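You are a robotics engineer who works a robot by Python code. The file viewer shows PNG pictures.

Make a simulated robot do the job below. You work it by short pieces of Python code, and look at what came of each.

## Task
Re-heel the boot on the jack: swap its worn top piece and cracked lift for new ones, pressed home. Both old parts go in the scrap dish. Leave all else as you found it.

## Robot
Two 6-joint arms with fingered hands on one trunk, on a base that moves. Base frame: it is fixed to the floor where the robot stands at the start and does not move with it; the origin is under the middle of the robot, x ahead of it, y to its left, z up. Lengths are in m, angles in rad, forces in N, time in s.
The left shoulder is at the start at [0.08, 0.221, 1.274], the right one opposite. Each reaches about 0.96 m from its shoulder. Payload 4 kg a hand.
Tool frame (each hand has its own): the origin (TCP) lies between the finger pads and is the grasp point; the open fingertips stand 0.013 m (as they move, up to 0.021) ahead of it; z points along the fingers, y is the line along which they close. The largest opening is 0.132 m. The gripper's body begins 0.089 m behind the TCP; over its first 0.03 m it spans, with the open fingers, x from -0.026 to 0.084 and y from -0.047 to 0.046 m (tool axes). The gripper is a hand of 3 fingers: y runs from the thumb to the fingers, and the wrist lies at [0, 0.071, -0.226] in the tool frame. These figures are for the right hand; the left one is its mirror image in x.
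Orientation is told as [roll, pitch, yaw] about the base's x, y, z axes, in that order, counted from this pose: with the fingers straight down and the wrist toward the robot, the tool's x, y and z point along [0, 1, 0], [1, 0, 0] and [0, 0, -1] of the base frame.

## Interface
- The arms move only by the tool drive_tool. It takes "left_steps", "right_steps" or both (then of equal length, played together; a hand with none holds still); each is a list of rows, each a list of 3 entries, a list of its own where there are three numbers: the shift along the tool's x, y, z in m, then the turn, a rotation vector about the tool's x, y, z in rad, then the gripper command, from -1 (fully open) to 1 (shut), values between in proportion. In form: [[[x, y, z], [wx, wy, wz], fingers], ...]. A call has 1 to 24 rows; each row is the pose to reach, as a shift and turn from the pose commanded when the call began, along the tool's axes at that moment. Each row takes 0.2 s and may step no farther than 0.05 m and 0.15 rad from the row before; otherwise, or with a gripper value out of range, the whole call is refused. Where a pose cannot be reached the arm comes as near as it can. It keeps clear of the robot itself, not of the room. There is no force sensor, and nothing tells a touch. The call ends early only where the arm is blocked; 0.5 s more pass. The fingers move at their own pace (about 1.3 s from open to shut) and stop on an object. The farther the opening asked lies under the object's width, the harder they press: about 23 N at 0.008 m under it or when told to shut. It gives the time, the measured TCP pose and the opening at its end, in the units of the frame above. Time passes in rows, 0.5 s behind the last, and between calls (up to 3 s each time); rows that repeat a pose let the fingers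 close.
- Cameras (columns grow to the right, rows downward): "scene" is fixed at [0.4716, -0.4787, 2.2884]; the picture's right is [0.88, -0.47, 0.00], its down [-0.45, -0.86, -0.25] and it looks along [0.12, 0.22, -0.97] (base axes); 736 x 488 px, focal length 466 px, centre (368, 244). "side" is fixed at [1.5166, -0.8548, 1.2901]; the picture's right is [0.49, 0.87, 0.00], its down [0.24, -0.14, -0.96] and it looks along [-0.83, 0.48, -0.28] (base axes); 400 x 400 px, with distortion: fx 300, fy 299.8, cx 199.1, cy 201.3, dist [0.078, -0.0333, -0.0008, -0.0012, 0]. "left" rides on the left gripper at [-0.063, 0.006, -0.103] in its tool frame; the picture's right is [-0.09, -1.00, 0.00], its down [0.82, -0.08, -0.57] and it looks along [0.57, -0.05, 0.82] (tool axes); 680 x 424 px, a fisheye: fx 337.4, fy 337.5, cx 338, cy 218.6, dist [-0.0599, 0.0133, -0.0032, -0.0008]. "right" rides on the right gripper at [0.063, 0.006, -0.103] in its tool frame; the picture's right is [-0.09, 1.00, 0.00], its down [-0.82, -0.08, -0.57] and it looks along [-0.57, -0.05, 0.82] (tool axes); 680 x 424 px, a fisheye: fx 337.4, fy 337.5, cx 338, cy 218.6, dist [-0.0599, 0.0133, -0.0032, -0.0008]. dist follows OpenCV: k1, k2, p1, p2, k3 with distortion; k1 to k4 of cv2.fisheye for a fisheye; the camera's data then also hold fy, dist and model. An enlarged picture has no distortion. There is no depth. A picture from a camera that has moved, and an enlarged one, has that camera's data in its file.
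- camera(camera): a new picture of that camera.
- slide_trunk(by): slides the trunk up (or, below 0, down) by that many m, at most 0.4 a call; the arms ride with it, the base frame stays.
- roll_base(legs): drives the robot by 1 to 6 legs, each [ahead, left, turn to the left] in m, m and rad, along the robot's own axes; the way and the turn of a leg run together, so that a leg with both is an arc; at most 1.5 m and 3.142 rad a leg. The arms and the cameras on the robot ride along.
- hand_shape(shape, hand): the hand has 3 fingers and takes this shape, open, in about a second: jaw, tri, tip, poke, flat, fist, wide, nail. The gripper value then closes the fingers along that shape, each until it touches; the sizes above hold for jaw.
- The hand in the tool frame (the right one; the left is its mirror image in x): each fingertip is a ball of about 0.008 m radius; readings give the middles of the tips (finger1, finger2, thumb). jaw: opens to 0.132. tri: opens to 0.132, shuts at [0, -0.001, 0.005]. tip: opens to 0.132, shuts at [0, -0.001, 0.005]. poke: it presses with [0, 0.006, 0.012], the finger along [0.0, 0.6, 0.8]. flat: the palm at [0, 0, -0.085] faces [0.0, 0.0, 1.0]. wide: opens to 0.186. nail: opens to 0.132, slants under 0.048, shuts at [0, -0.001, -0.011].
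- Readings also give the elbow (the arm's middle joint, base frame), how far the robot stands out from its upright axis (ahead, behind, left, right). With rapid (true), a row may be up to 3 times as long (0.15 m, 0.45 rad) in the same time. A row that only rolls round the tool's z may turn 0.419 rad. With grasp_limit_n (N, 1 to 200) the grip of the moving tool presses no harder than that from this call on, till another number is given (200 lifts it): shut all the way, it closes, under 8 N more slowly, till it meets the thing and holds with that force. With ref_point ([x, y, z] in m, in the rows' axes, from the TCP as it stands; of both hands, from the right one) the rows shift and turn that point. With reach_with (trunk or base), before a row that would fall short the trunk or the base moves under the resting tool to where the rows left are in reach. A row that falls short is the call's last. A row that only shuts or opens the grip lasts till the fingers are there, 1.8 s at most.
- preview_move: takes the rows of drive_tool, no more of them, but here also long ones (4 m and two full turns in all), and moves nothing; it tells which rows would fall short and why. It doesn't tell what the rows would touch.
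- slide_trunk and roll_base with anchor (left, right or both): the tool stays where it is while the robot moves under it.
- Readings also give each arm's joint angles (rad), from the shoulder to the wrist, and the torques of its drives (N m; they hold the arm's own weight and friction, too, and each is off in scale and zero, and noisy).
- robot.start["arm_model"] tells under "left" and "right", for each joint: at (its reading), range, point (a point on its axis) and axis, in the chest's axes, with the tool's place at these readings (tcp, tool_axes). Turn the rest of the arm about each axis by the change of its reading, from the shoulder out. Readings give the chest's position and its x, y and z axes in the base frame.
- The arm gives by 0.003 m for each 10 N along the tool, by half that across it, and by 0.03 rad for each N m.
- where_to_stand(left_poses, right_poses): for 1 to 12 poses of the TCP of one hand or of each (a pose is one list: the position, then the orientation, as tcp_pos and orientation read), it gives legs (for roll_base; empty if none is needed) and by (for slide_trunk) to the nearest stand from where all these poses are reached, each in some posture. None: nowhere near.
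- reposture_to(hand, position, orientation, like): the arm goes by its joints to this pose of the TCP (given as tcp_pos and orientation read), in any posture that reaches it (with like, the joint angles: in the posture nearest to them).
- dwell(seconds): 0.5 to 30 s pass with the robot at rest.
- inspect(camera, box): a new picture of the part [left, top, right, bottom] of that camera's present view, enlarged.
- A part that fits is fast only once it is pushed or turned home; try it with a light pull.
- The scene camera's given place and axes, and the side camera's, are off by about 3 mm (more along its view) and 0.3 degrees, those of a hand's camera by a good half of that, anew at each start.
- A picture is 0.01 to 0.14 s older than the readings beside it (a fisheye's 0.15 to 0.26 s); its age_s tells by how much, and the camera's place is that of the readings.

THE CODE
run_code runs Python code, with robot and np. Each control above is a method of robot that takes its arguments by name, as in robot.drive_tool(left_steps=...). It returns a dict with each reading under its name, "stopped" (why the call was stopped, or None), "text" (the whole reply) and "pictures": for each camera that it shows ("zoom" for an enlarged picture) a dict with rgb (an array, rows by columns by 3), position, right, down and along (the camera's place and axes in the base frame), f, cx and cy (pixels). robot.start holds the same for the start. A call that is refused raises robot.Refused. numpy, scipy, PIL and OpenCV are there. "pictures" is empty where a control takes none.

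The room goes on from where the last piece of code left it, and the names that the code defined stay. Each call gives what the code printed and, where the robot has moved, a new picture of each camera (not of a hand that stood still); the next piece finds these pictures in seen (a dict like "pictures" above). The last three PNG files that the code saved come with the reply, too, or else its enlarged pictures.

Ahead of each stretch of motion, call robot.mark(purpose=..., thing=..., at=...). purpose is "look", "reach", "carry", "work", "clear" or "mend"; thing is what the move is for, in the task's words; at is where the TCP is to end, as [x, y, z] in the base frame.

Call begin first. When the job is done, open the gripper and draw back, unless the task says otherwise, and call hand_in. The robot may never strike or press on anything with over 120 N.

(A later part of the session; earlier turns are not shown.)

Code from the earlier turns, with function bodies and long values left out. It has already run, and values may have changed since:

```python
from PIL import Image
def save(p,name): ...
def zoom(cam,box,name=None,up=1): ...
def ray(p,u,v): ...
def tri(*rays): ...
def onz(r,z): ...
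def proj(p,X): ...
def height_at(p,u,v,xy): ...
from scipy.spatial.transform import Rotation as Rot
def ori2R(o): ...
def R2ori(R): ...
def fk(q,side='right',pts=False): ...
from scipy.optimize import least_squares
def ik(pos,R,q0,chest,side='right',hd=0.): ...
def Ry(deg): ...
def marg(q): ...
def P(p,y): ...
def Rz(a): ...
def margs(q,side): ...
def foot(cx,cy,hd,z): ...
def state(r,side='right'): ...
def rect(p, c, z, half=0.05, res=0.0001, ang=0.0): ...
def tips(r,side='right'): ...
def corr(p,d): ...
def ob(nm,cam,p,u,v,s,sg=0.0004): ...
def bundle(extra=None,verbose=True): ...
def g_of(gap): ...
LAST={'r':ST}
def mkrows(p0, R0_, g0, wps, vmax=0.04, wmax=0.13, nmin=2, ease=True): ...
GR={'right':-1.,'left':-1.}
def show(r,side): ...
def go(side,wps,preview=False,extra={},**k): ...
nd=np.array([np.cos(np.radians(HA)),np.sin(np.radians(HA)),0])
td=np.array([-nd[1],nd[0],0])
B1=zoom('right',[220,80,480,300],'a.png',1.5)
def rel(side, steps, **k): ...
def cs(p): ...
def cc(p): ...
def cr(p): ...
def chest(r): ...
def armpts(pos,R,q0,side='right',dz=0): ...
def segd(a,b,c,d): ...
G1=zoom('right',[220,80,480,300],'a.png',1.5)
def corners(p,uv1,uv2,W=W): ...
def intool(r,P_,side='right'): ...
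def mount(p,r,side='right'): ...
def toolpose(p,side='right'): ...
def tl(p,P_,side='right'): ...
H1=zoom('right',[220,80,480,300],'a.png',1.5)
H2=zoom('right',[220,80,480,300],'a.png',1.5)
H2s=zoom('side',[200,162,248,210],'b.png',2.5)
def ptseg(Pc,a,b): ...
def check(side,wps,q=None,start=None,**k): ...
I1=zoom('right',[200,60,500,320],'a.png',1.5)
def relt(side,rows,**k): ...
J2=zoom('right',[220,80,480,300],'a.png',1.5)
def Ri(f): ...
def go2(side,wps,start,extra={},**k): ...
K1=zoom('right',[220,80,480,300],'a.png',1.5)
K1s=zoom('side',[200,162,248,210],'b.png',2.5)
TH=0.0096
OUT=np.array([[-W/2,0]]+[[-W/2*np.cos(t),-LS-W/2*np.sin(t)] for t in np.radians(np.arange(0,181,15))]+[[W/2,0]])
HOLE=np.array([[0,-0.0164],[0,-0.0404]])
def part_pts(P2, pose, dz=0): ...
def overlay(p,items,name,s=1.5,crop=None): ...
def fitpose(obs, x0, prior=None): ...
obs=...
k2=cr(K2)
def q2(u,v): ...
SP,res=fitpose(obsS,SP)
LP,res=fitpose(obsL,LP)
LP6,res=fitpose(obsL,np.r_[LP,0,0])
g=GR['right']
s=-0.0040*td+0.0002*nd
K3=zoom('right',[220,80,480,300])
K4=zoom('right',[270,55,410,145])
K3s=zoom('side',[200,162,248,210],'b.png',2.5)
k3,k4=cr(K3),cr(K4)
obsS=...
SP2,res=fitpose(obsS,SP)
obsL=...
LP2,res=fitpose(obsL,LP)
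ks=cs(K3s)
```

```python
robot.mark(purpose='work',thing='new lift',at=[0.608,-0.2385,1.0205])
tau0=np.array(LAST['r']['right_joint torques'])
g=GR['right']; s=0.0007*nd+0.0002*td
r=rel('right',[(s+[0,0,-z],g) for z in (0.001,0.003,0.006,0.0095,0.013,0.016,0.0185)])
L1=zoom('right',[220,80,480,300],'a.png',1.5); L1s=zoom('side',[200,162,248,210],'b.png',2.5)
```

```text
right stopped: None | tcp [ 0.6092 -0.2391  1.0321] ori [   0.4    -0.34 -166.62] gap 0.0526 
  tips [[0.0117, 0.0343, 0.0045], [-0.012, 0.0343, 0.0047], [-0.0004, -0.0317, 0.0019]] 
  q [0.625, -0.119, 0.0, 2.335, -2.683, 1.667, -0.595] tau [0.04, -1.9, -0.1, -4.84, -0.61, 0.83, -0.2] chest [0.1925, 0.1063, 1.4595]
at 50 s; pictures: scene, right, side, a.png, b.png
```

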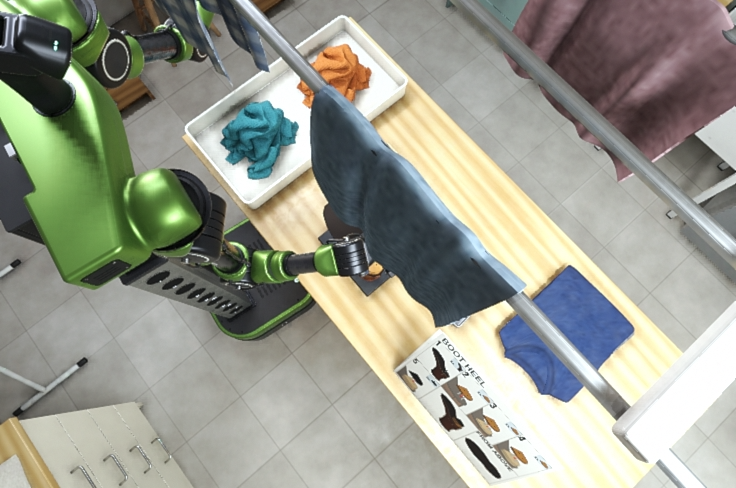

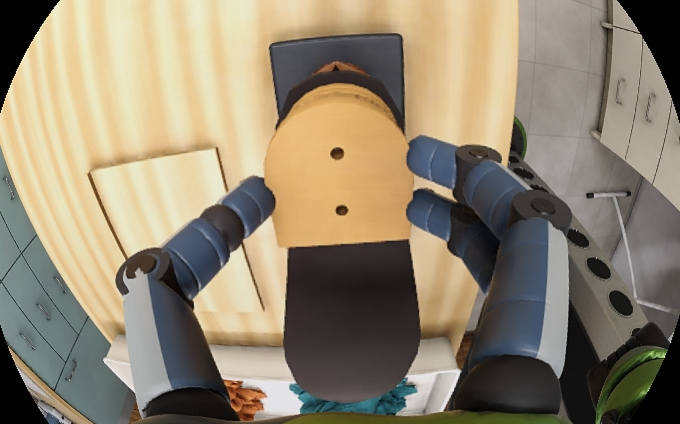

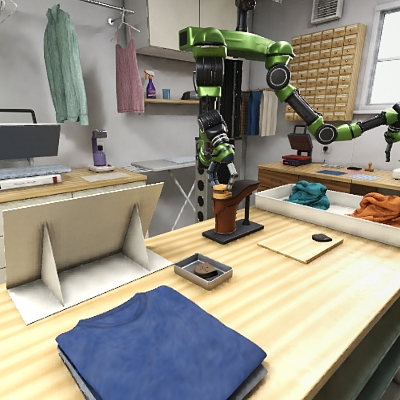

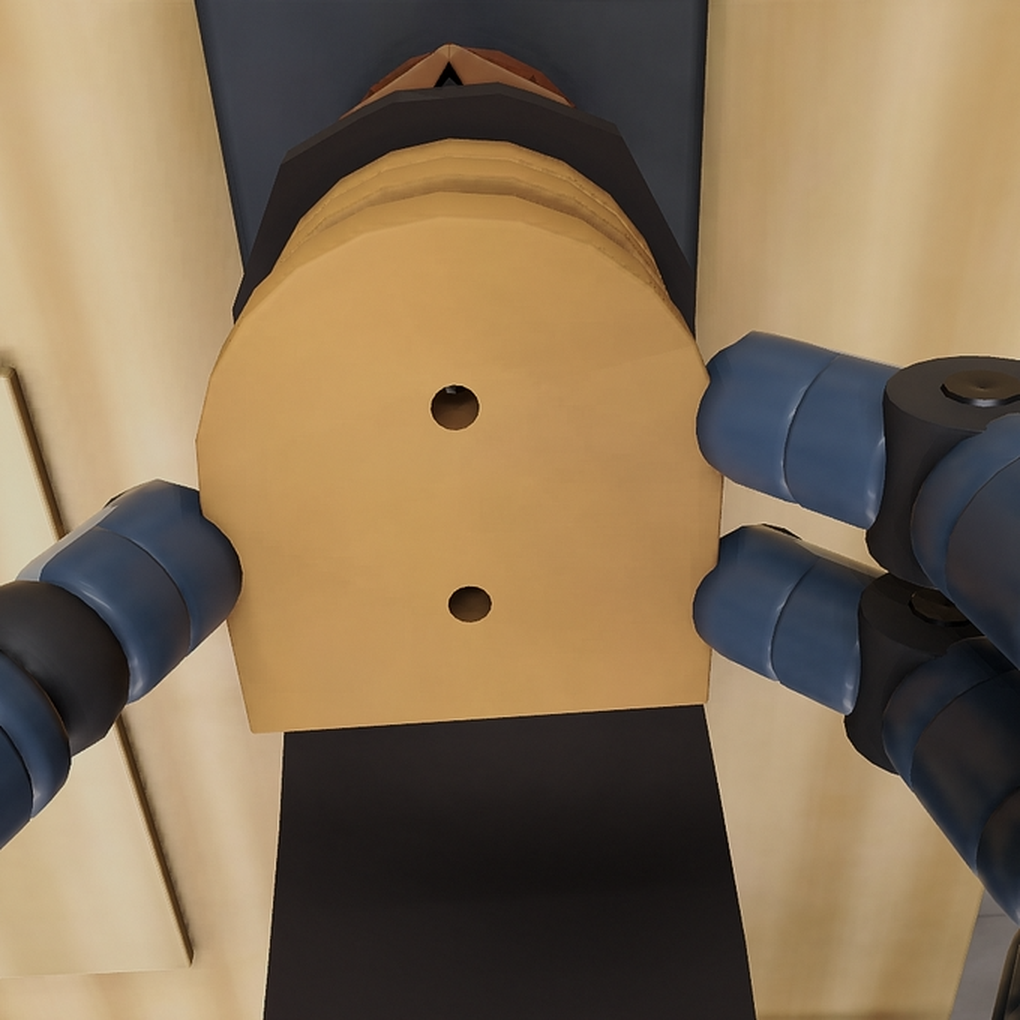

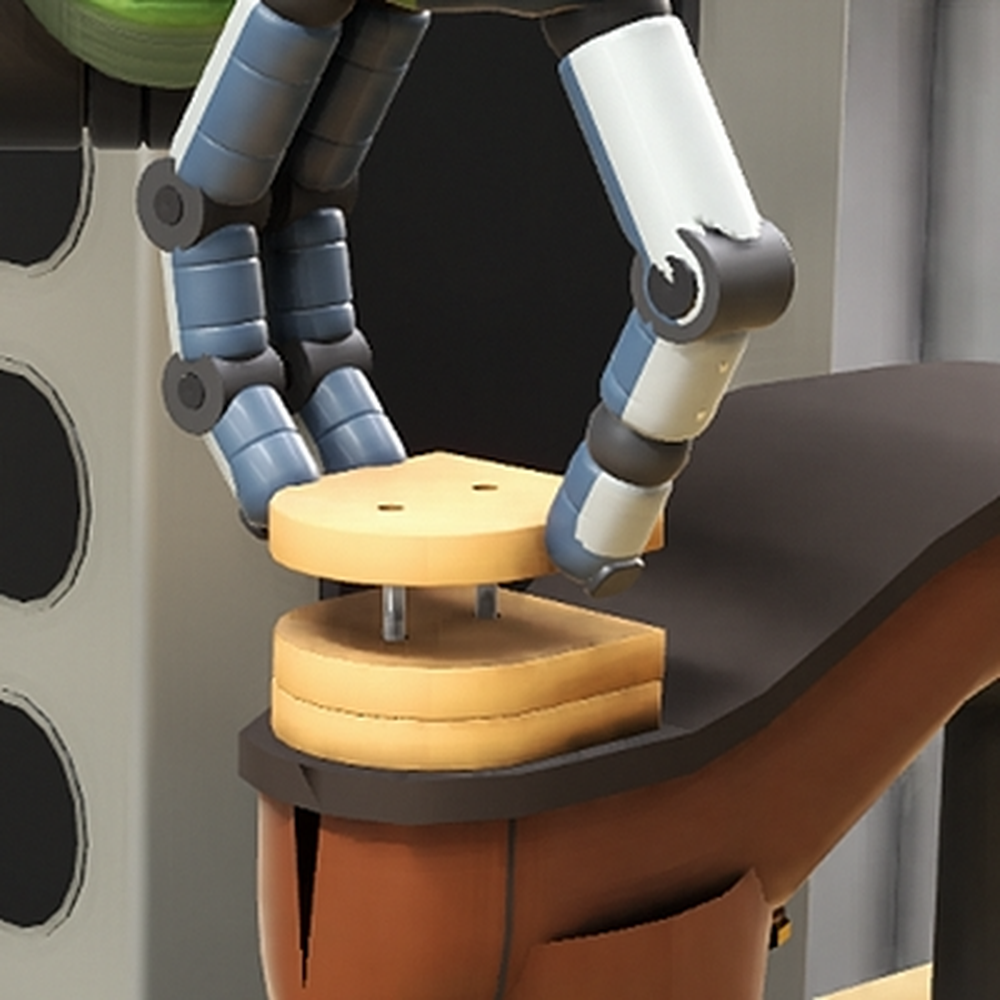

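```python
L2=zoom('right',[270,55,410,145]); L3=zoom('right',[320,138,354,172],'b.png',1.3)
Image.fromarray(L2['rgb']).resize((1360,1360)).crop((0,200,1360,1100)).save('a.png')
L4=zoom('side',[211,182,235,200],'c.png',2.5)
```

```text
at 50 s; pictures: b.png, a.png, c.png
```

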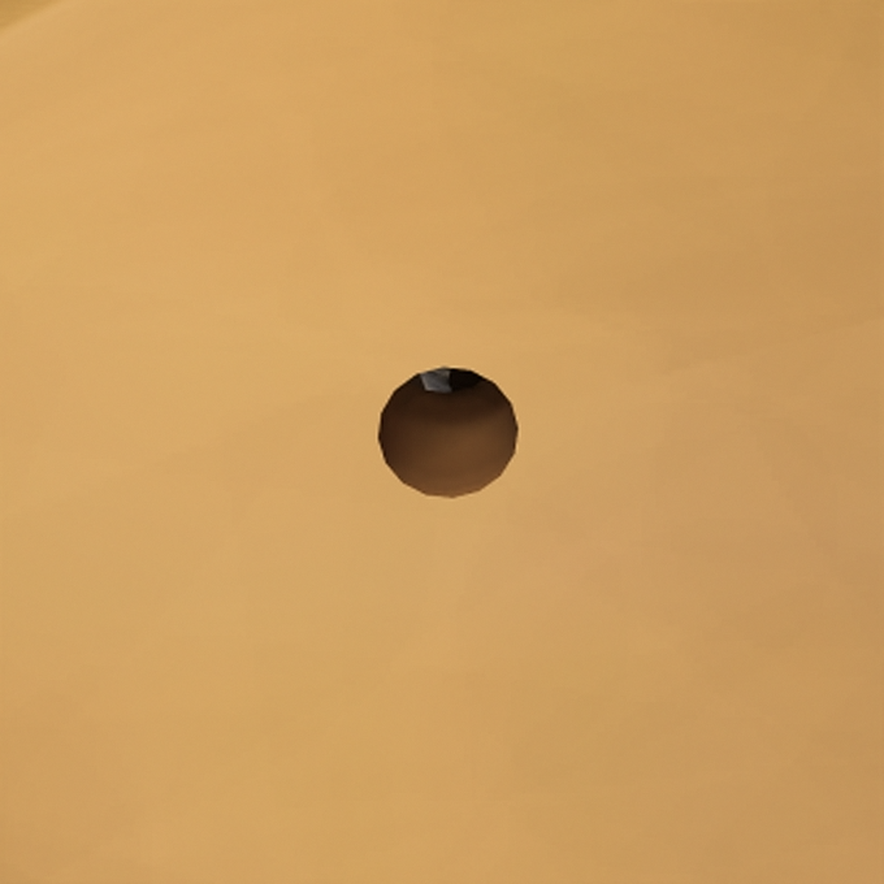

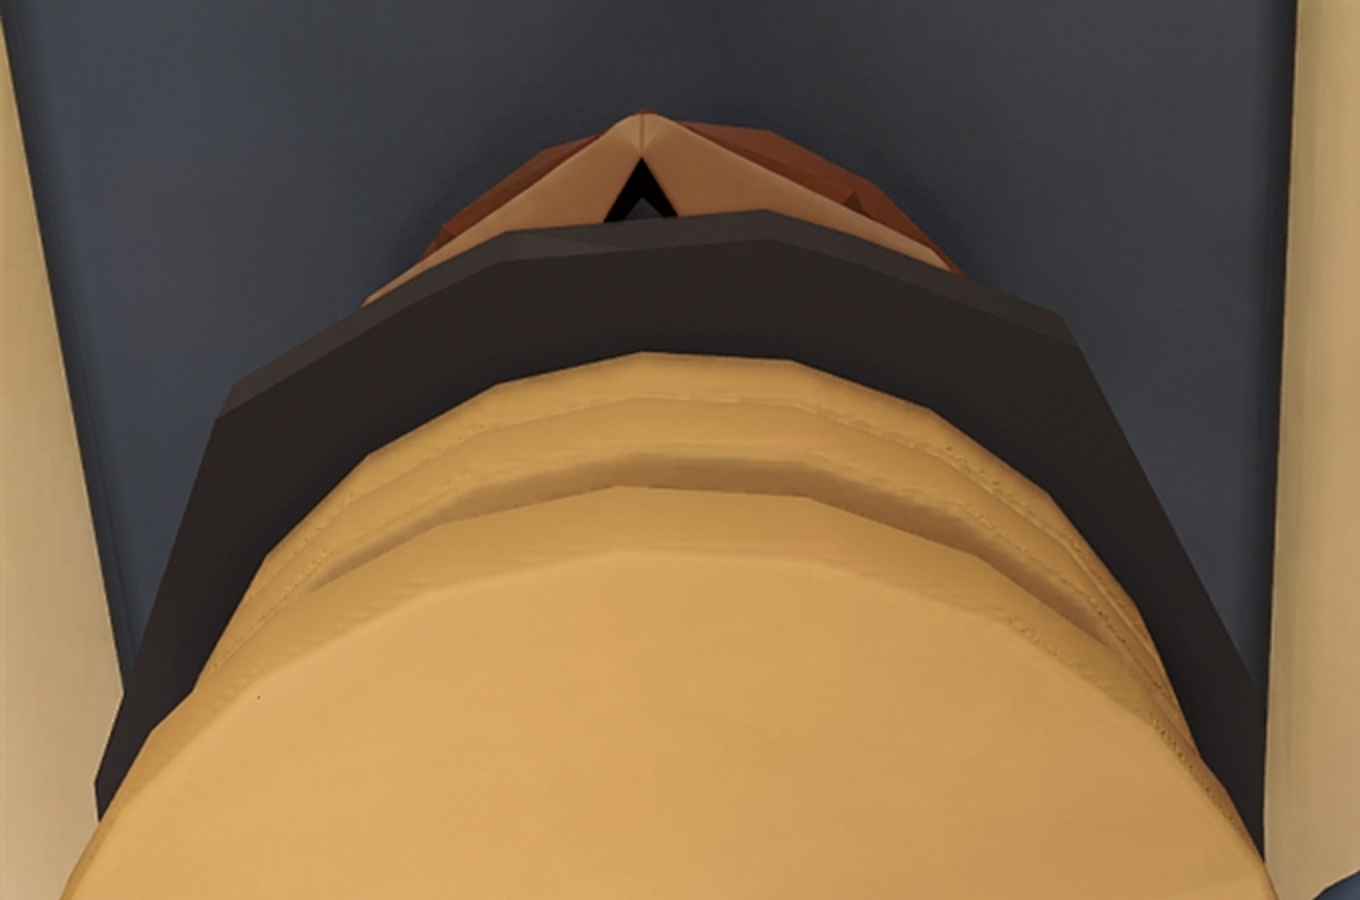

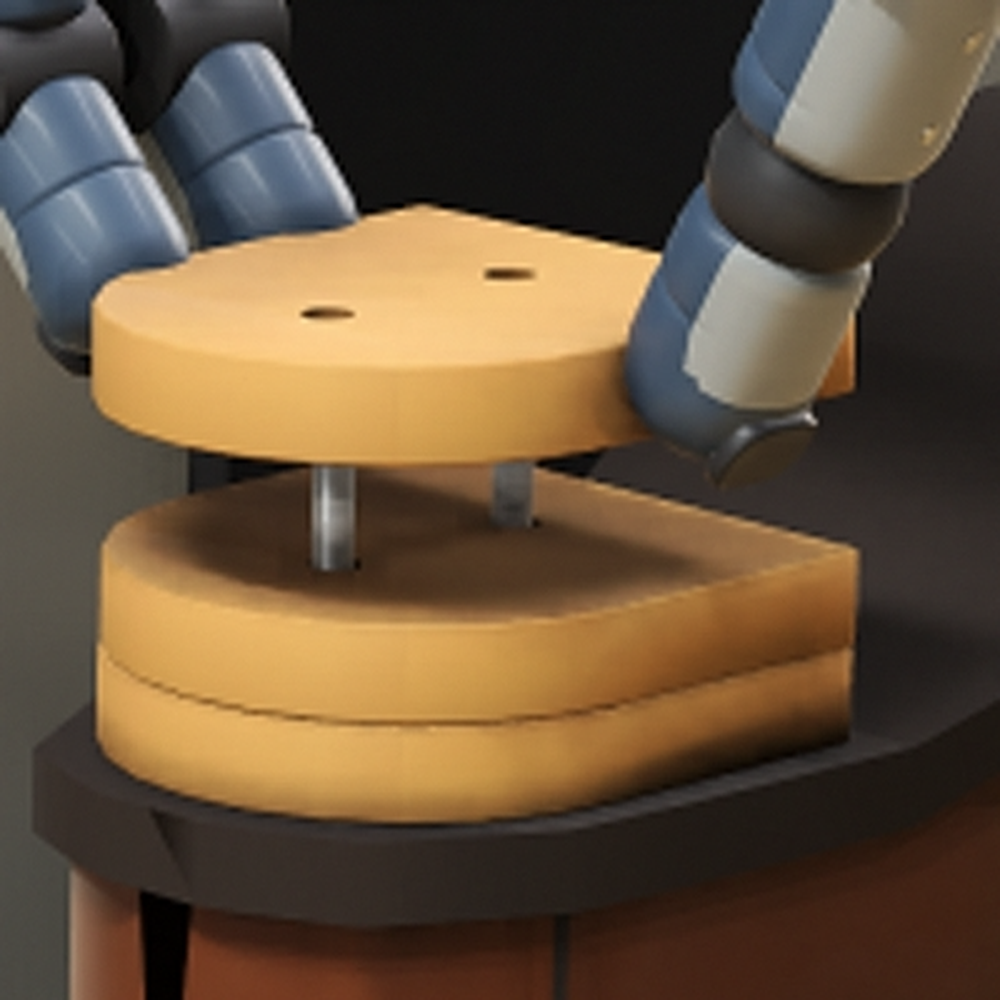

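```python
l1,l2=cr(L1),cr(L2)
obsS=[(l2,OUT[i],-2*TH,*q2(u,v)) for i,(u,v) in zip([10,9,8,7,6,5,4],[(267,555),(367,456),(497,385),(642,352),(791,360),(931,408),(1048,492)])]
SP3,res=fitpose(obsS,SP,prior=lambda x:[(x[3]-12.05)/0.2]); print('stack',SP3,res.round(1))
obsL=[(l1,OUT[0],0,707/1.5,703/1.5),(l1,OUT[-1],0,253/1.5,733/1.5),(l1,HOLE[0],0,470/1.5,604/1.5),(l1,HOLE[1],0,455/1.5,407/1.5)]+[(l2,OUT[i],-TH,*q2(u,v)) for i,(u,v) in zip([7,6,5,8,10],[(619,487),(803,496),(975,554),(438,526),(151,733)])]
LP3,res=fitpose(obsL,np.r_[LP,0,0]); print('lift',LP3,res.round(1))
print('hole offset',(part_pts(HOLE,SP3)-part_pts(HOLE,LP3,-TH))@np.array([nd,td,[0,0,1]]).T)
ks=cs(L1s)
print((proj(ks,part_pts(np.r_[OUT[[0,-1]],HOLE],LP3))-proj(ks,part_pts(np.r_[OUT[[0,-1]],HOLE],SP3)))*2.5)
print('seen',np.array([(439,452),(662,505),(484,487),(390,508)])-np.array([(443,572),(665,630),(487,617),(395,638)]))
# pin tips, from the view with the old lift on
g1=cr(G1); G0,res=fitpose([(g1,OUT[0],0,694/1.5,711/1.5),(g1,OUT[-1],0,250/1.5,742/1.5),(g1,OUT[7],-TH,428/1.5,220/1.5),(g1,OUT[7],-3*TH,430/1.5,173/1.5)],SP); print(G0,res.round(1))
for uv,uv2 in [((458,642),(488,535)),((436,450),(395,556))]:
    t_=tri(ray(g1,uv[0]/1.5,uv[1]/1.5),ray(cs(H2s),uv2[0]/2.5,uv2[1]/2.5)); tt=onz(ray(g1,uv[0]/1.5,uv[1]/1.5),G0[2]+0.0062)
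    print(t_,Rz(np.radians(G0[3])).T@(tt-G0[:3]))
```

```text
stack [ 0.6026 -0.2135  1.0087 12.1791] [-0.3 -0.   0.3 -0.5 -0.1 -0.3  0.  -0.1  0.1  0.1 -0.2  0.4  0.   0.4
  0.6]
lift [ 0.6038 -0.2147  1.0303 11.9369  0.0019 -0.0178] [ 0.  -0.6 -0.1  0.2  0.1  1.3  0.   1.8 -0.4 -0.5 -0.6 -0.2 -1.1 -0.
  0.2 -0.5  1.9 -1.4]
hole offset [[-0.0009  0.0015 -0.012 ]
 [-0.0008  0.0015 -0.0119]]
[[   0.509  -108.8221]
 [   1.2401 -117.5256]
 [   0.1413 -113.9531]
 [  -0.8992 -115.2218]]
seen [[  -4 -120]
 [  -3 -125]
 [  -3 -130]
 [  -5 -130]]
[ 0.6031 -0.2138  1.0159 11.5944] [-0.2  1.5  1.  -1.  -0.9 -0.5 -0.  -0. ]
(array([ 0.6067, -0.2311,  1.022 ]), [0.000203501576578905, 0.00020350157657902018]) [ 0.0002 -0.0175  0.0062]
(array([ 0.6117, -0.2544,  1.022 ]), [0.00026307582574856874, 0.0002630758257486263]) [ 0.0005 -0.0413  0.0062]
at 50 s; pictures: none, as the robot has not moved
```

```python
from scipy.ndimage import map_coordinates, gaussian_filter, gaussian_filter1d
def edgepts(p,A,B,n=7,rng=5.,t0=0.15,t1=0.85,minstr=1.5,pol=0):
    if '_f' not in p: p['_f']=gaussian_filter(p['rgb'].astype(float),(0.6,0.6,0))
    im=p['_f']; a,b=proj(p,A),proj(p,B); d=(b-a)/np.linalg.norm(b-a); nn=np.array([-d[1],d[0]]); out=[]
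    s=np.arange(-rng,rng+0.01,0.25)
    for t in np.linspace(t0,t1,n):
        c=a+(b-a)*t
        if not(8<c[0]<im.shape[1]-8 and 8<c[1]<im.shape[0]-8): continue
        prof=np.zeros((len(s),3))
        for o in (-1.5,-0.5,0.5,1.5):
            xy=c+s[:,None]*nn+o*d-0.5
            prof+=np.stack([map_coordinates(im[...,k],[xy[:,1],xy[:,0]],order=1) for k in range(3)],-1)/4
        gr=np.gradient(gaussian_filter1d(prof,2,axis=0),axis=0)*4; m=np.linalg.norm(gr,axis=1)
        if pol: m=m*(gr.sum(1)*pol>0)
        i=int(np.argmax(m))
        if i<2 or i>len(s)-3 or m[i]<minstr: continue
        k=m>0.6*m[i]; lo=i; hi=i
        while lo>0 and k[lo-1]: lo-=1
        while hi<len(s)-1 and k[hi+1]: hi+=1
        w=m[lo:hi+1]-0.6*m[i]; out.append(c+nn*(s[lo:hi+1]@w/w.sum()))
    return out
def seg(i,j,dz,t0=0.15,t1=0.85,n=6): return (OUT[i],OUT[j],dz,t0,t1,n)
def linedist(p,A,B,uv):
    a,b=proj(p,A),proj(p,B); d=(b-a)/np.linalg.norm(b-a); z=((A+B)/2-p['position'])@p['along']
    uv=np.array(uv); return ((uv[:,0]-a[0])*-d[1]+(uv[:,1]-a[1])*d[0])*z/p['f']
def collect(p,segs,pose,rng):
    E=[]
    for m1,m2,dz,t0,t1,n in segs:
        A,B=part_pts(np.array([m1,m2]),pose,dz); e=edgepts(p,A,B,n,rng,t0,t1)
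        if len(e): E.append((p,m1,m2,dz,e))
    return E
def eres(E,pose,ddz=0):
    return np.concatenate([linedist(p,*part_pts(np.array([m1,m2]),pose,dz+ddz),e) for p,m1,m2,dz,e in E])
def efit(views,pose,prior=None,rngs=(6,3),pts=[]):
    for rng in rngs:
        E=sum([collect(p,segs,pose,rng) for p,segs in views],[])
        def f(x):
            r=list(eres(E,x)/0.00005)
            for p,m,dz,u,v in pts:
                Pw=part_pts(np.array([m]),x,dz)[0]; r+=list((proj(p,Pw)-[u,v])*((Pw-p['position'])@p['along'])/p['f']/0.00003)
            return np.array(r+(prior(x) if prior else []))
        s=least_squares(f,pose,x_scale=[1e-3,1e-3,1e-3,1]+[0.01]*(len(pose)-4),loss='soft_l1'); pose=s.x
    return pose,E,np.median(np.abs(eres(E,pose)))
TOPS=[seg(14,0,0,0.05,0.95,20),seg(0,1,0,0.03,0.25),seg(13,14,0,0.65,0.97),seg(12,13,0),seg(11,12,0),seg(0,1,0,0.7,0.9,3)]
REAR=lambda dz:[seg(i,i+1,dz) for i in range(4,10)]
for nm,p,z,k in [('B1',B1,1.0259,4),('G1',G1,1.0163,3),('H1',H1,1.0163,3)]:
    p=cr(p); x0={'B1':[0.6016,-0.2126,z,12.07],'G1':[0.6032,-0.2142,z,12.08],'H1':None}[nm]
    if x0 is None:
        a,b=corners(p,(711/1.5,726/1.5),(254/1.5,758/1.5)); x0=list((a+b)/2)+[12.1]
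    x,E,m=efit([(p,TOPS+REAR(-TH))],np.array(x0)); 
    x6,E,m6=efit([(p,TOPS+REAR(-TH))],np.r_[x,0,0])
    xs,E,ms=efit([(p,REAR(-k*TH))],x.copy(),prior=lambda y:[(y[3]-x[3])/0.02])
    xs2,E,ms2=efit([(p,REAR(-k*TH))],x.copy(),prior=lambda y:[(y[3]-x[3])/0.02,(y[2]-x[2])/1e-5])
    Mx=np.array([nd,td,[0,0,1]])
    print(nm,x,round(m*1e3,3),'6dof',x6[2:],round(m6*1e3,3),'\n   stack-free',Mx@(xs-x)[:3]*1e3,round(ms*1e3,3),'stack-z',Mx@(xs2-x)[:3]*1e3,round(ms2*1e3,3))
```

```text
B1 [ 0.6017 -0.2127  1.0265 12.3934] 0.05 6dof [ 1.0266 12.3305 -0.0193  0.0009] 0.014 
   stack-free [-0.0733 -0.2372  1.2741] 0.005 stack-z [-0.0284  0.0041  0.0005] 0.02
G1 [ 0.6031 -0.2141  1.0164 12.3628] 0.048 6dof [ 1.0165 12.3241 -0.0189  0.0019] 0.01 
   stack-free [-0.0901 -0.3734  1.7864] 0.005 stack-z [-0.0053  0.011   0.0007] 0.031
H1 [ 0.6034 -0.2141  1.0171 12.17  ] 0.021 6dof [ 1.0171 12.1851 -0.0052  0.0008] 0.014 
   stack-free [-0.4606 -0.2977  1.1583] 0.003 stack-z [-0.4197 -0.0475  0.0005] 0.021
at 50 s; pictures: none, as the robot has not moved
```

```python
Mx=np.array([nd,td,[0,0,1]])
HELD=[seg(14,0,0,0.05,0.95,20),seg(0,1,0,0.03,0.2),seg(13,14,0,0.7,0.97),seg(12,13,0),seg(11,12,0)]
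def relfit(pw,pz_,x0,s0,nst=2,name=None,bias=0.0015,held=None):
    held=held or HELD
    x,E,m=efit([(pw,held),(pz_,REAR(-TH))],np.r_[x0[:4],-0.01,0],rngs=(6,3))
    xs,Es,ms=efit([(pz_,REAR(-nst*TH))],np.array(s0[:4]),prior=lambda y:[(y[3]-12.3)/0.1],rngs=(10,4))
    zf=xs[2]-bias
    xs2,Es,ms2=efit([(pz_,REAR(-nst*TH))],xs.copy(),prior=lambda y:[(y[3]-12.3)/0.1,(y[2]-zf)/1e-5],rngs=(4,))
    print('held',x,round(m*1e3,3),'stack',xs2,round(ms*1e3,3))
    print('  hole offsets mm (nd,td,z)',((part_pts(HOLE,xs2)-part_pts(HOLE,x,-TH))@Mx.T*1e3).round(2).tolist(),'apex',((part_pts(OUT[7:8],xs2)-part_pts(OUT[7:8],x,-TH))@Mx.T*1e3).round(2))
    if name:
        overlay(pz_,[(part_pts(OUT,x,-TH),(0,0,255),None),(part_pts(OUT,xs2,-nst*TH),(255,0,0),None)],name,1.5)
    return x,xs2
_=relfit(cr(K1),k2,LP,SP); _=relfit(k3,k4,LP2,SP2); _=relfit(l1,l2,LP3,SP3,name='a.png')
pj=cr(J2); a,b=corners(pj,(699/1.5,689/1.5),(253/1.5,719/1.5))
print('J2',efit([(pj,HELD+REAR(-TH))],np.r_[(a+b)/2,111.7,0,0])[::2])
pj=cr(I1); a,b=corners(pj,(630/1.5,614/1.5),(299/1.5,641/1.5))
print('I1',efit([(pj,HELD+REAR(-TH))],np.r_[(a+b)/2,112.5,0,0])[::2])
ph=cr(H2); a,b=corners(ph,(709/1.5,727/1.5),(253/1.5,760/1.5)); print('H2'); _=relfit(ph,ph,np.r_[(a+b)/2,12.2],SP)
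```

```text
held [ 0.6014 -0.2094  1.0378 11.9753 -0.0169  0.009 ] 0.013 stack [ 0.602  -0.2131  1.0068 12.2961] 0.003
  hole offsets mm (nd,td,z) [[0.01, -3.63, -21.73], [0.14, -3.63, -22.14]] apex [[  0.24  -3.63 -22.46]]
held [ 0.6023 -0.2143  1.0357 11.873  -0.0183  0.0094] 0.012 stack [ 0.6025 -0.2137  1.0075 12.2868] 0.003
  hole offsets mm (nd,td,z) [[0.48, 0.64, -18.86], [0.65, 0.64, -19.3]] apex [[  0.79   0.63 -19.65]]
held [ 0.6038 -0.2149  1.0308 11.921  -0.0232 -0.0143] 0.015 stack [ 0.6025 -0.2131  1.0068 12.2884] 0.003
  hole offsets mm (nd,td,z) [[-0.9, 2.3, -14.78], [-0.74, 2.3, -15.33]] apex [[ -0.61   2.29 -15.78]]
J2 (array([  0.8262,  -0.0337,   0.8661, 111.422 ,  -0.0103,  -0.0014]), np.float64(9.9058878774127e-06))
I1 (array([  0.8278,  -0.0337,   0.8381, 112.491 ,  -0.0163,  -0.0025]), np.float64(2.0004760633835567e-05))
H2
held [ 0.602  -0.2136  1.047  12.1105 -0.0093 -0.0073] 0.011 stack [ 0.602  -0.2149  1.0076 12.2959] 0.004
  hole offsets mm (nd,td,z) [[-0.33, -1.13, -29.89], [-0.25, -1.13, -30.11]] apex [[ -0.19  -1.13 -30.29]]
at 50 s; pictures: a.png
```

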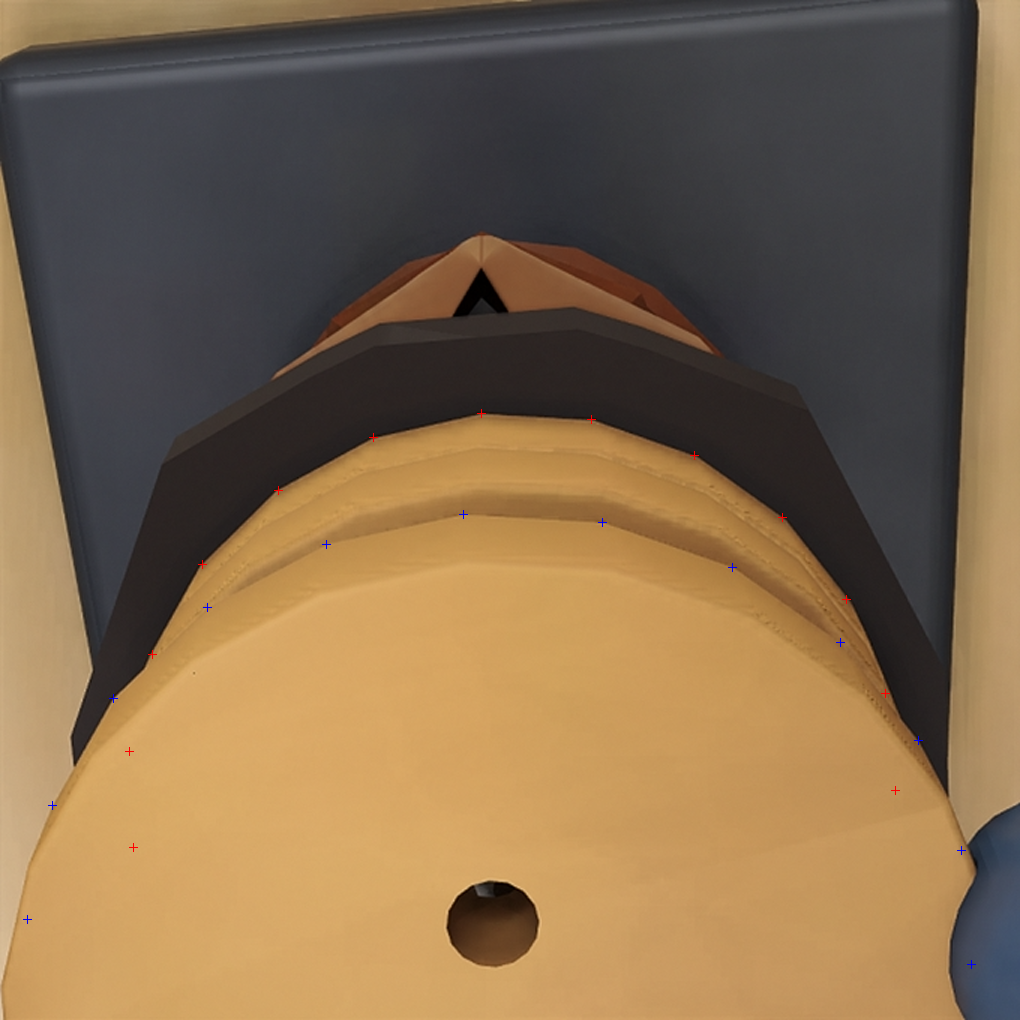

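```python
robot.mark(purpose='mend',thing='new lift',at=[0.608,-0.238,1.037])
g=GR['right']; s=0.0006*td
r=rel('right',[(s*0.3+[0,0,0.006],g),(s*0.7+[0,0,0.012],g),(s+[0,0,0.0158],g)])
def measure(x0,s0,nst=2,side_name='b.png'):
    pw=cr(zoom('right',[220,80,480,300])); pz_=cr(zoom('right',[270,55,410,145]))
    ps=zoom('side',[211,182,235,200],side_name,2.5)
    # start from the last pose in the camera frame
    t,R=toolpose(pw); x0=np.r_[t+R@x0[0],x0[1]+np.degrees(R2ori(R)[2])]
    x,E,m=efit([(pw,HELD)],x0,rngs=(14,6,3),prior=lambda y:[(y[2]-x0[2])/0.0005])
    x,xs=relfit(pw,pz_,x,s0,nst,name='a.png')
    return x,xs,(tl(pw,x[:3]),x[3]-np.degrees(R2ori(R)[2]))
t,R=toolpose(k3); INH=(tl(k3,LP2[:3]),LP2[3]-np.degrees(R2ori(R)[2]))
x,xs,INH=measure(INH,np.array([0.6025,-0.2135,1.0085,12.3])); print(INH)
```

```text
right stopped: None | tcp [ 0.6081 -0.2379  1.0356] ori [   0.     -0.74 -166.5 ] gap 0.0525 
  tips [[0.0121, 0.0341, 0.0045], [-0.012, 0.0343, 0.0047], [-0.0004, -0.0317, 0.0019]] 
  q [0.623, -0.117, 0.0, 2.353, -2.683, 1.689, -0.581] tau [0.04, 6.13, 0.1, 4.24, 0.16, -0.4, -0.14] chest [0.1966, 0.1046, 1.4582]
held [ 0.6021 -0.2135  1.033  12.48    0.0092 -0.0234] 0.03 stack [ 0.6017 -0.2127  1.0077 12.3   ] 0.002
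  hole offsets mm (nd,td,z) [[-0.59, 0.74, -15.52], [-0.67, 0.74, -15.3]] apex [[ -0.73   0.74 -15.12]]
(array([-0.0258,  0.0001,  0.0077]), np.float64(179.19525014860696))
at 51 s; pictures: scene, right, side, b.png, a.png
```

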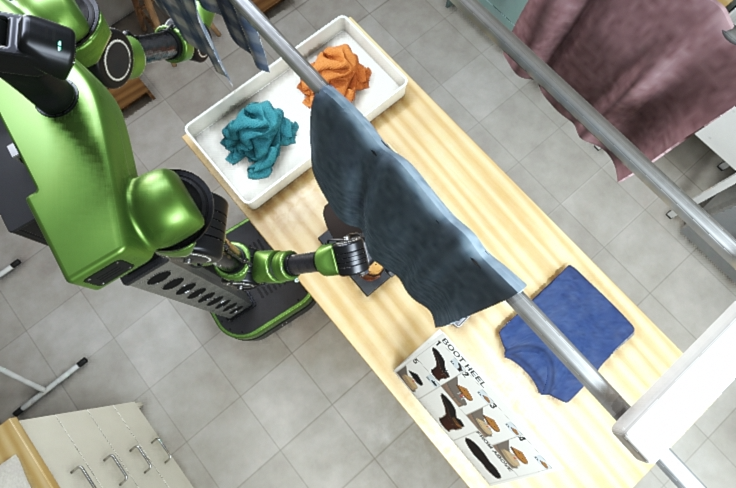

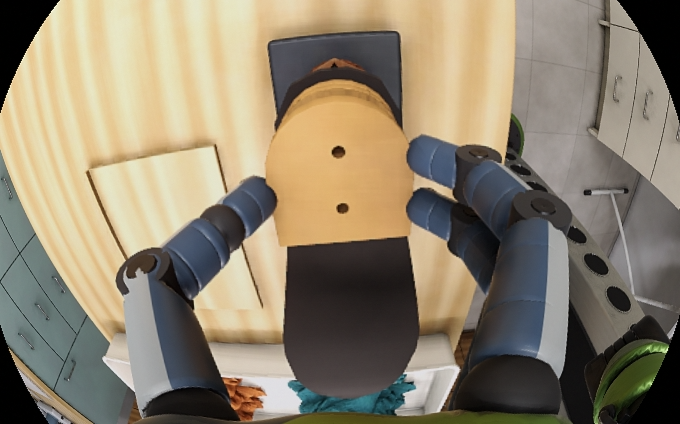

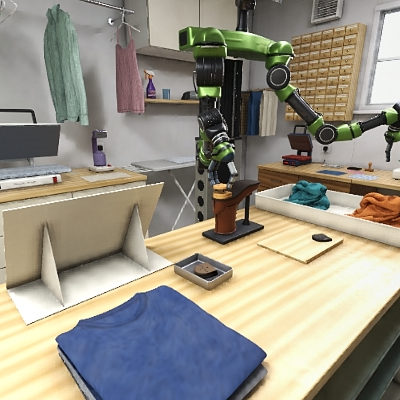

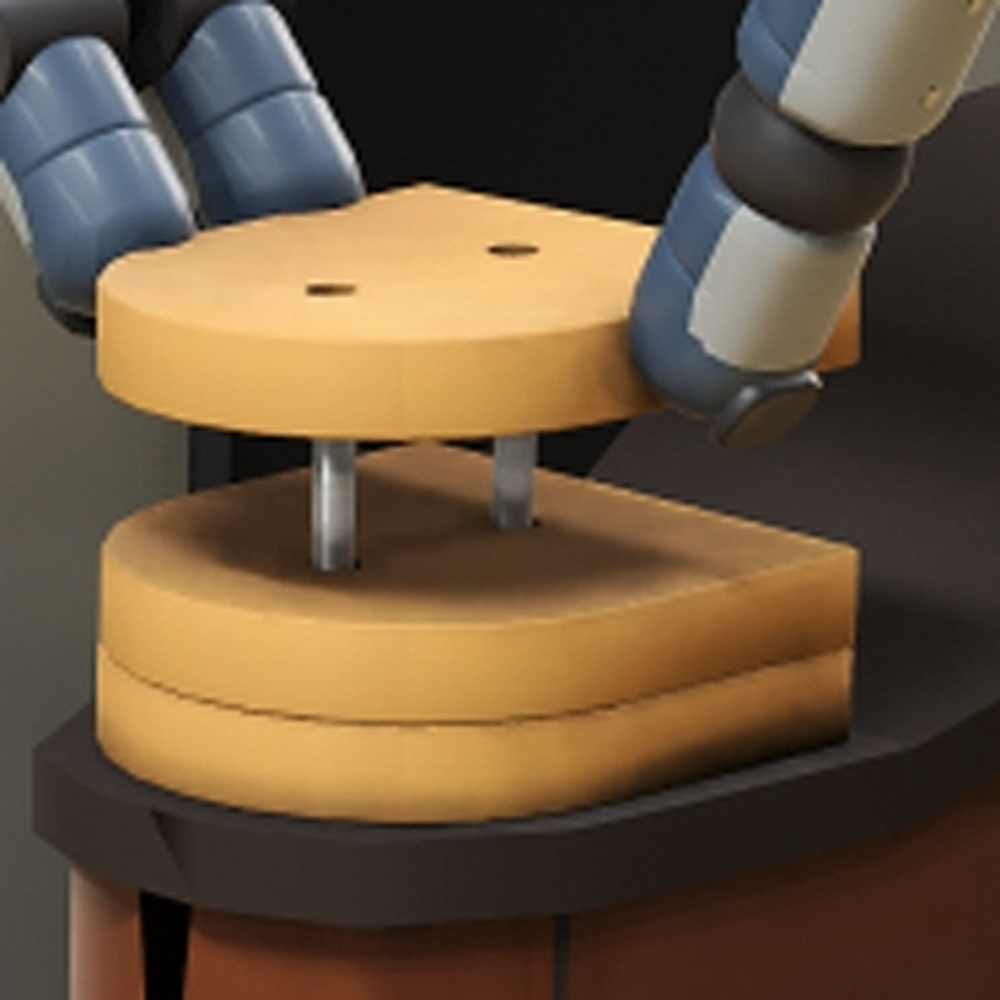

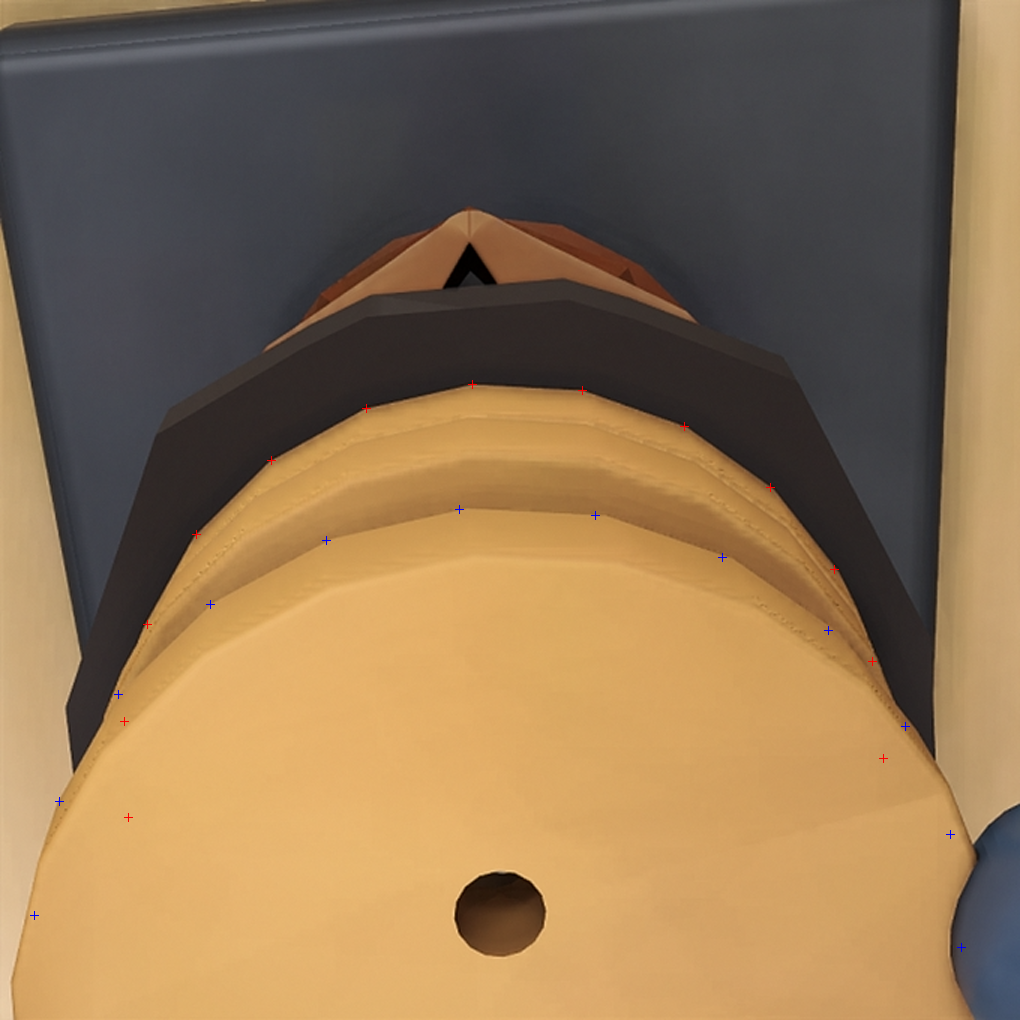

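```python
from scipy import ndimage as ndi
def holes(p,guess):
    im=p['rgb'].astype(float); out=[]
    for u,v in guess:
        u0,v0=int(u)-32,int(v)-32; w=im[v0:v0+64,u0:u0+64,0]; bg=np.median(np.r_[w[0],w[-1],w[:,0],w[:,-1]])
        m=w<bg*0.86; lab,n_=ndi.label(m); k=np.argmax(np.bincount(lab[lab>0])); m=ndi.binary_fill_holes(lab==k)
        cy,cx=ndi.center_of_mass(m); out.append((u0+cx+0.5,v0+cy+0.5))
    return out
# hole places in the part's frame, from the lift lying on the board / just lifted
for nm,p,x0,gs in [('J2',cr(J2),[0.8262,-0.0337,0.8661,111.422,-0.0103,-0.0014],[(465,592),(450,398)]),('K3',k3,[0.6023,-0.2143,1.0357,11.873,-0.0183,0.0094],[(463,590),(448,396)]),('H2',cr(H2),[0.602,-0.2136,1.047,12.11,-0.0093,-0.0073],[(467,631),(448,437)])]:
    x,E,m=efit([(p,HELD+REAR(-TH))],np.array(x0),rngs=(3,))
    R=Rz(np.radians(x[3]))@Rot.from_rotvec([x[4],x[5],0]).as_matrix()
    for uv in holes(p,np.array(gs)/1.5):
        o,d=ray(p,*uv); o,d=R.T@(o-x[:3]),R.T@d; print(nm,(o-d*o[2]/d[2])*1e3)
M1=cr(zoom('right',[220,80,480,300],'c.png',1.5)); M2=cr(zoom('right',[270,55,410,145]))
print(holes(M1,np.array([(470,598),(455,402)])/1.5))
```

```text
J2 [ -0.0176 -16.957    0.    ]
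J2 [ -0.0256 -41.0262   0.    ]
K3 [ -0.0141 -16.969    0.    ]
K3 [ -0.0484 -41.011    0.    ]
H2 [  0.0128 -16.9118  -0.    ]
H2 [ -0.0165 -40.9862   0.    ]
[(np.float64(315.68458781362006), np.float64(398.2455197132617)), (np.float64(305.9915693904021), np.float64(268.2522697795071))]
at 51 s; pictures: c.png
```

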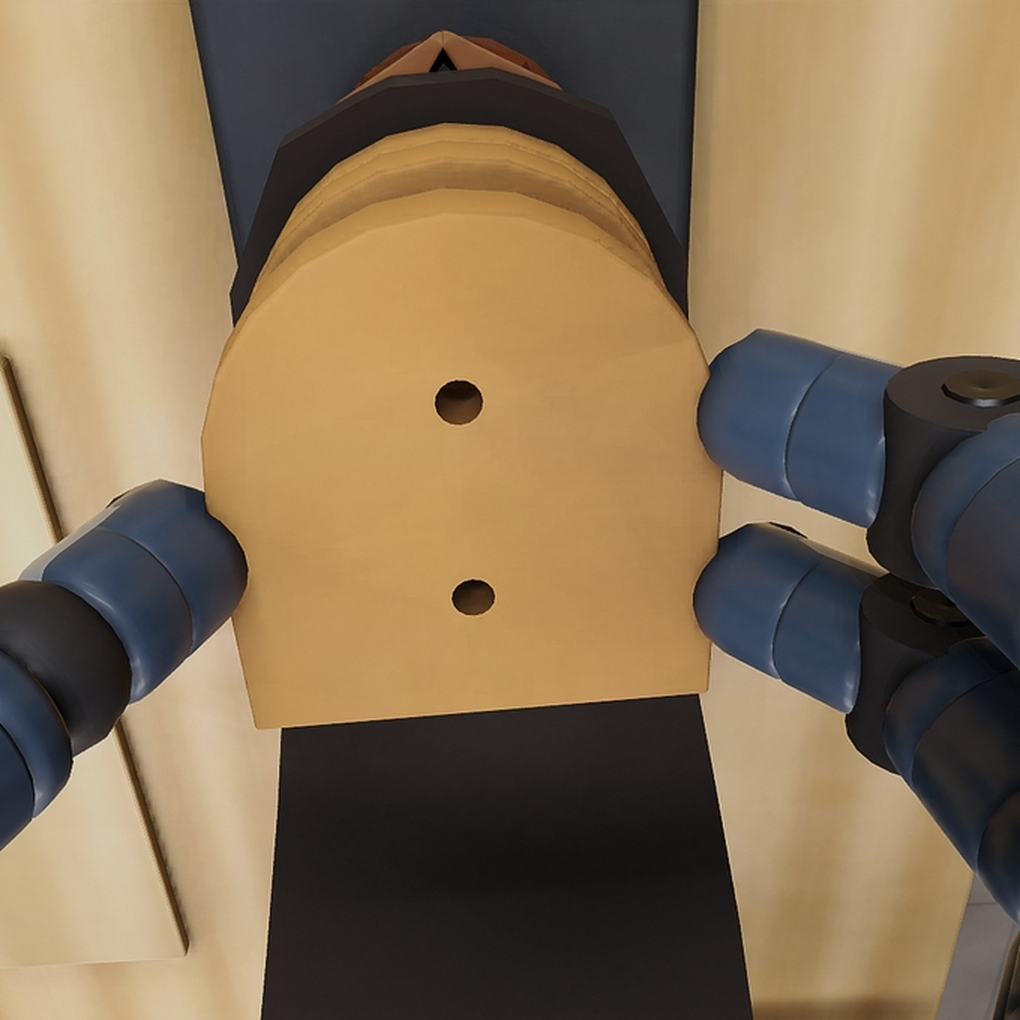

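```python
HOLE=np.array([[0,-0.01695],[0,-0.041]])
def heldfit(pw,pz_,c_r,c_l,hg):
    hs=holes(pw,np.array(hg)/1.5)
    a,b=corners(pw,np.array(c_r)/1.5,np.array(c_l)/1.5)
    pts=[(pw,HOLE[i],0,*hs[i]) for i in range(2)]
    x,res=fitpose(pts+[(pw,OUT[0],0,*(np.array(c_r)/1.5)),(pw,OUT[-1],0,*(np.array(c_l)/1.5))],np.r_[(a+b)/2,12.2,-0.015,0],prior=lambda y:[(y[4]+0.015)/0.02,y[5]/0.02])
    x,E,m=efit([(pw,HELD),(pz_,REAR(-TH))],x,rngs=(6,3),pts=pts)
    return x,m
def stackfit(pz_,s0,nst=2,bias=0.0015):
    xs,Es,ms=efit([(pz_,REAR(-nst*TH))],np.array(s0[:4]),prior=lambda y:[(y[3]-12.3)/0.1],rngs=(14,6,4))
    zf=xs[2]-bias
    xs2,Es,ms2=efit([(pz_,REAR(-nst*TH))],xs.copy(),prior=lambda y:[(y[3]-12.3)/0.1,(y[2]-zf)/1e-5],rngs=(4,))
    return xs2,ms
def report(x,m,xs,ms):
    print('held',x,round(m*1e3,3),'stack',xs,round(ms*1e3,3))
    o=(part_pts(HOLE,xs)-part_pts(HOLE,x,-TH))@Mx.T*1e3; print('  hole offsets mm (nd,td,z)',o.round(2).tolist()); return o
x,m=heldfit(M1,M2,(707,691),(258,729),[(470,598),(455,402)]); xs,ms=stackfit(M2,[0.602,-0.213,1.009,12.3]); report(x,m,xs,ms)
overlay(M1,[(part_pts(OUT,x,-TH),(0,0,255),None),(part_pts(OUT,x),(0,255,0),None),(part_pts(OUT,xs,-2*TH),(255,0,0),None)],'a.png',1.5)
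```

```text
held [ 0.6022 -0.2137  1.0332 12.0356 -0.0136 -0.0314] 0.013 stack [ 0.6017 -0.2127  1.0077 12.2992] 0.002
  hole offsets mm (nd,td,z) [[-0.52, 1.18, -16.13], [-0.4, 1.18, -16.45]]
at 51 s; pictures: a.png
```

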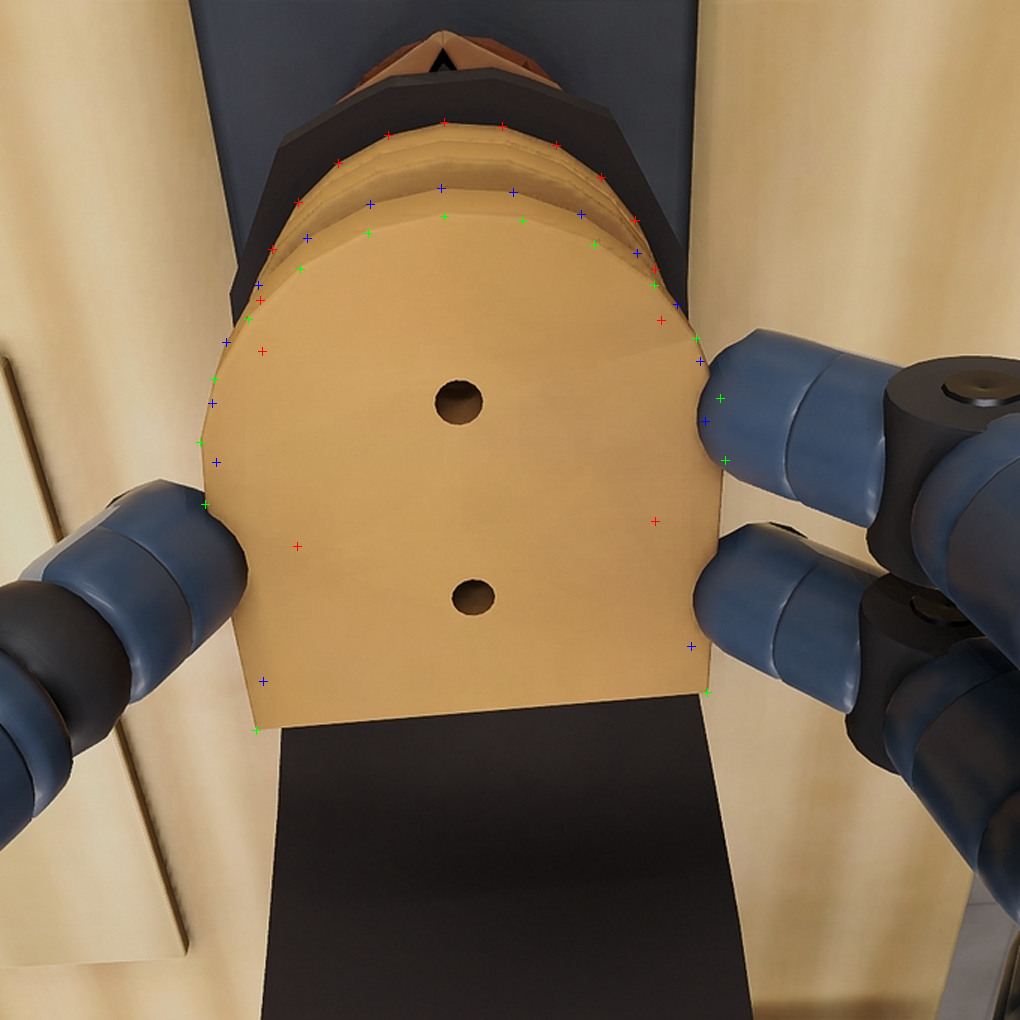

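```python
def vedge(p,pose,i,z0,z1,rng=6):
    A=part_pts(OUT[i:i+1],pose,z0)[0]; B=part_pts(OUT[i:i+1],pose,z1)[0]
    e=edgepts(p,A,B,7,rng,0.15,0.85); return np.median(linedist(p,A,B,e))*1e3 if e else np.nan
def hedge(p,pose,i,j,dz,rng=5,t0=0.15,t1=0.85):
    A,B=part_pts(OUT[[i,j]],pose,dz); e=edgepts(p,A,B,7,rng,t0,t1); return np.median(linedist(p,A,B,e))*1e3 if e else np.nan
def sidecheck(ps,x,xs,nst=2,rng=6):
    ps=cs(ps)
    out=[vedge(ps,xs,4,0,-TH,rng),vedge(ps,xs,14,0,-TH,rng),vedge(ps,x,4,0,-TH,rng),vedge(ps,x,14,-0.5*TH,-TH,rng)]
    print('  vertical edges: stack L,R / held L,R',np.round(out,2),'held minus stack',np.round([out[2]-out[0],out[3]-out[1]],2))
    o=[np.mean([hedge(ps,xs,i,i+1,-nst*TH,rng) for i in (7,8,9,10)]),np.mean([hedge(ps,x,i,i+1,-TH,rng) for i in (6,7,8,9)]),hedge(ps,x,0,14,0,rng,0.05,0.4),hedge(ps,xs,0,14,0,rng,0.6,0.95)]
    print('  level edges: stack bottom, held bottom, held breast, stack breast',np.round(o,2))
    return ps
MS=zoom('side',[200,162,248,210])
ps=sidecheck(MS,x,xs)
overlay(ps,[(part_pts(OUT,x,-TH),(0,0,255),True),(part_pts(OUT,x),(0,255,0),True),(part_pts(HOLE,x),(0,0,255),None),(part_pts(OUT,xs,-2*TH),(255,0,0),True),(part_pts(OUT,xs),(255,0,0),True),(part_pts(HOLE,xs),(255,0,0),None)],'a.png',5,(450,800,1450,1650))
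xk,m_=heldfit(k3,k4,(698,687),(251,715),[(463,590),(448,396)]); xsk,ms_=stackfit(k4,SP2); report(xk,m_,xsk,ms_); _=sidecheck(K3s,xk,xsk)
```

```text
vertical edges: stack L,R / held L,R [0.97 0.45 1.1  0.6 ] held minus stack [0.13 0.15]
  level edges: stack bottom, held bottom, held breast, stack breast [0.73 1.14 0.7  1.52]
held [ 0.6023 -0.2142  1.0356 11.8508 -0.0168  0.0087] 0.013 stack [ 0.6025 -0.2137  1.0075 12.2868] 0.003
  hole offsets mm (nd,td,z) [[0.48, 0.62, -18.84], [0.66, 0.62, -19.24]]
  vertical edges: stack L,R / held L,R [0.55 0.09 1.06 0.62] held minus stack [0.51 0.53]
  level edges: stack bottom, held bottom, held breast, stack breast [0.13 2.17 1.69 0.9 ]
at 51 s; pictures: a.png
```

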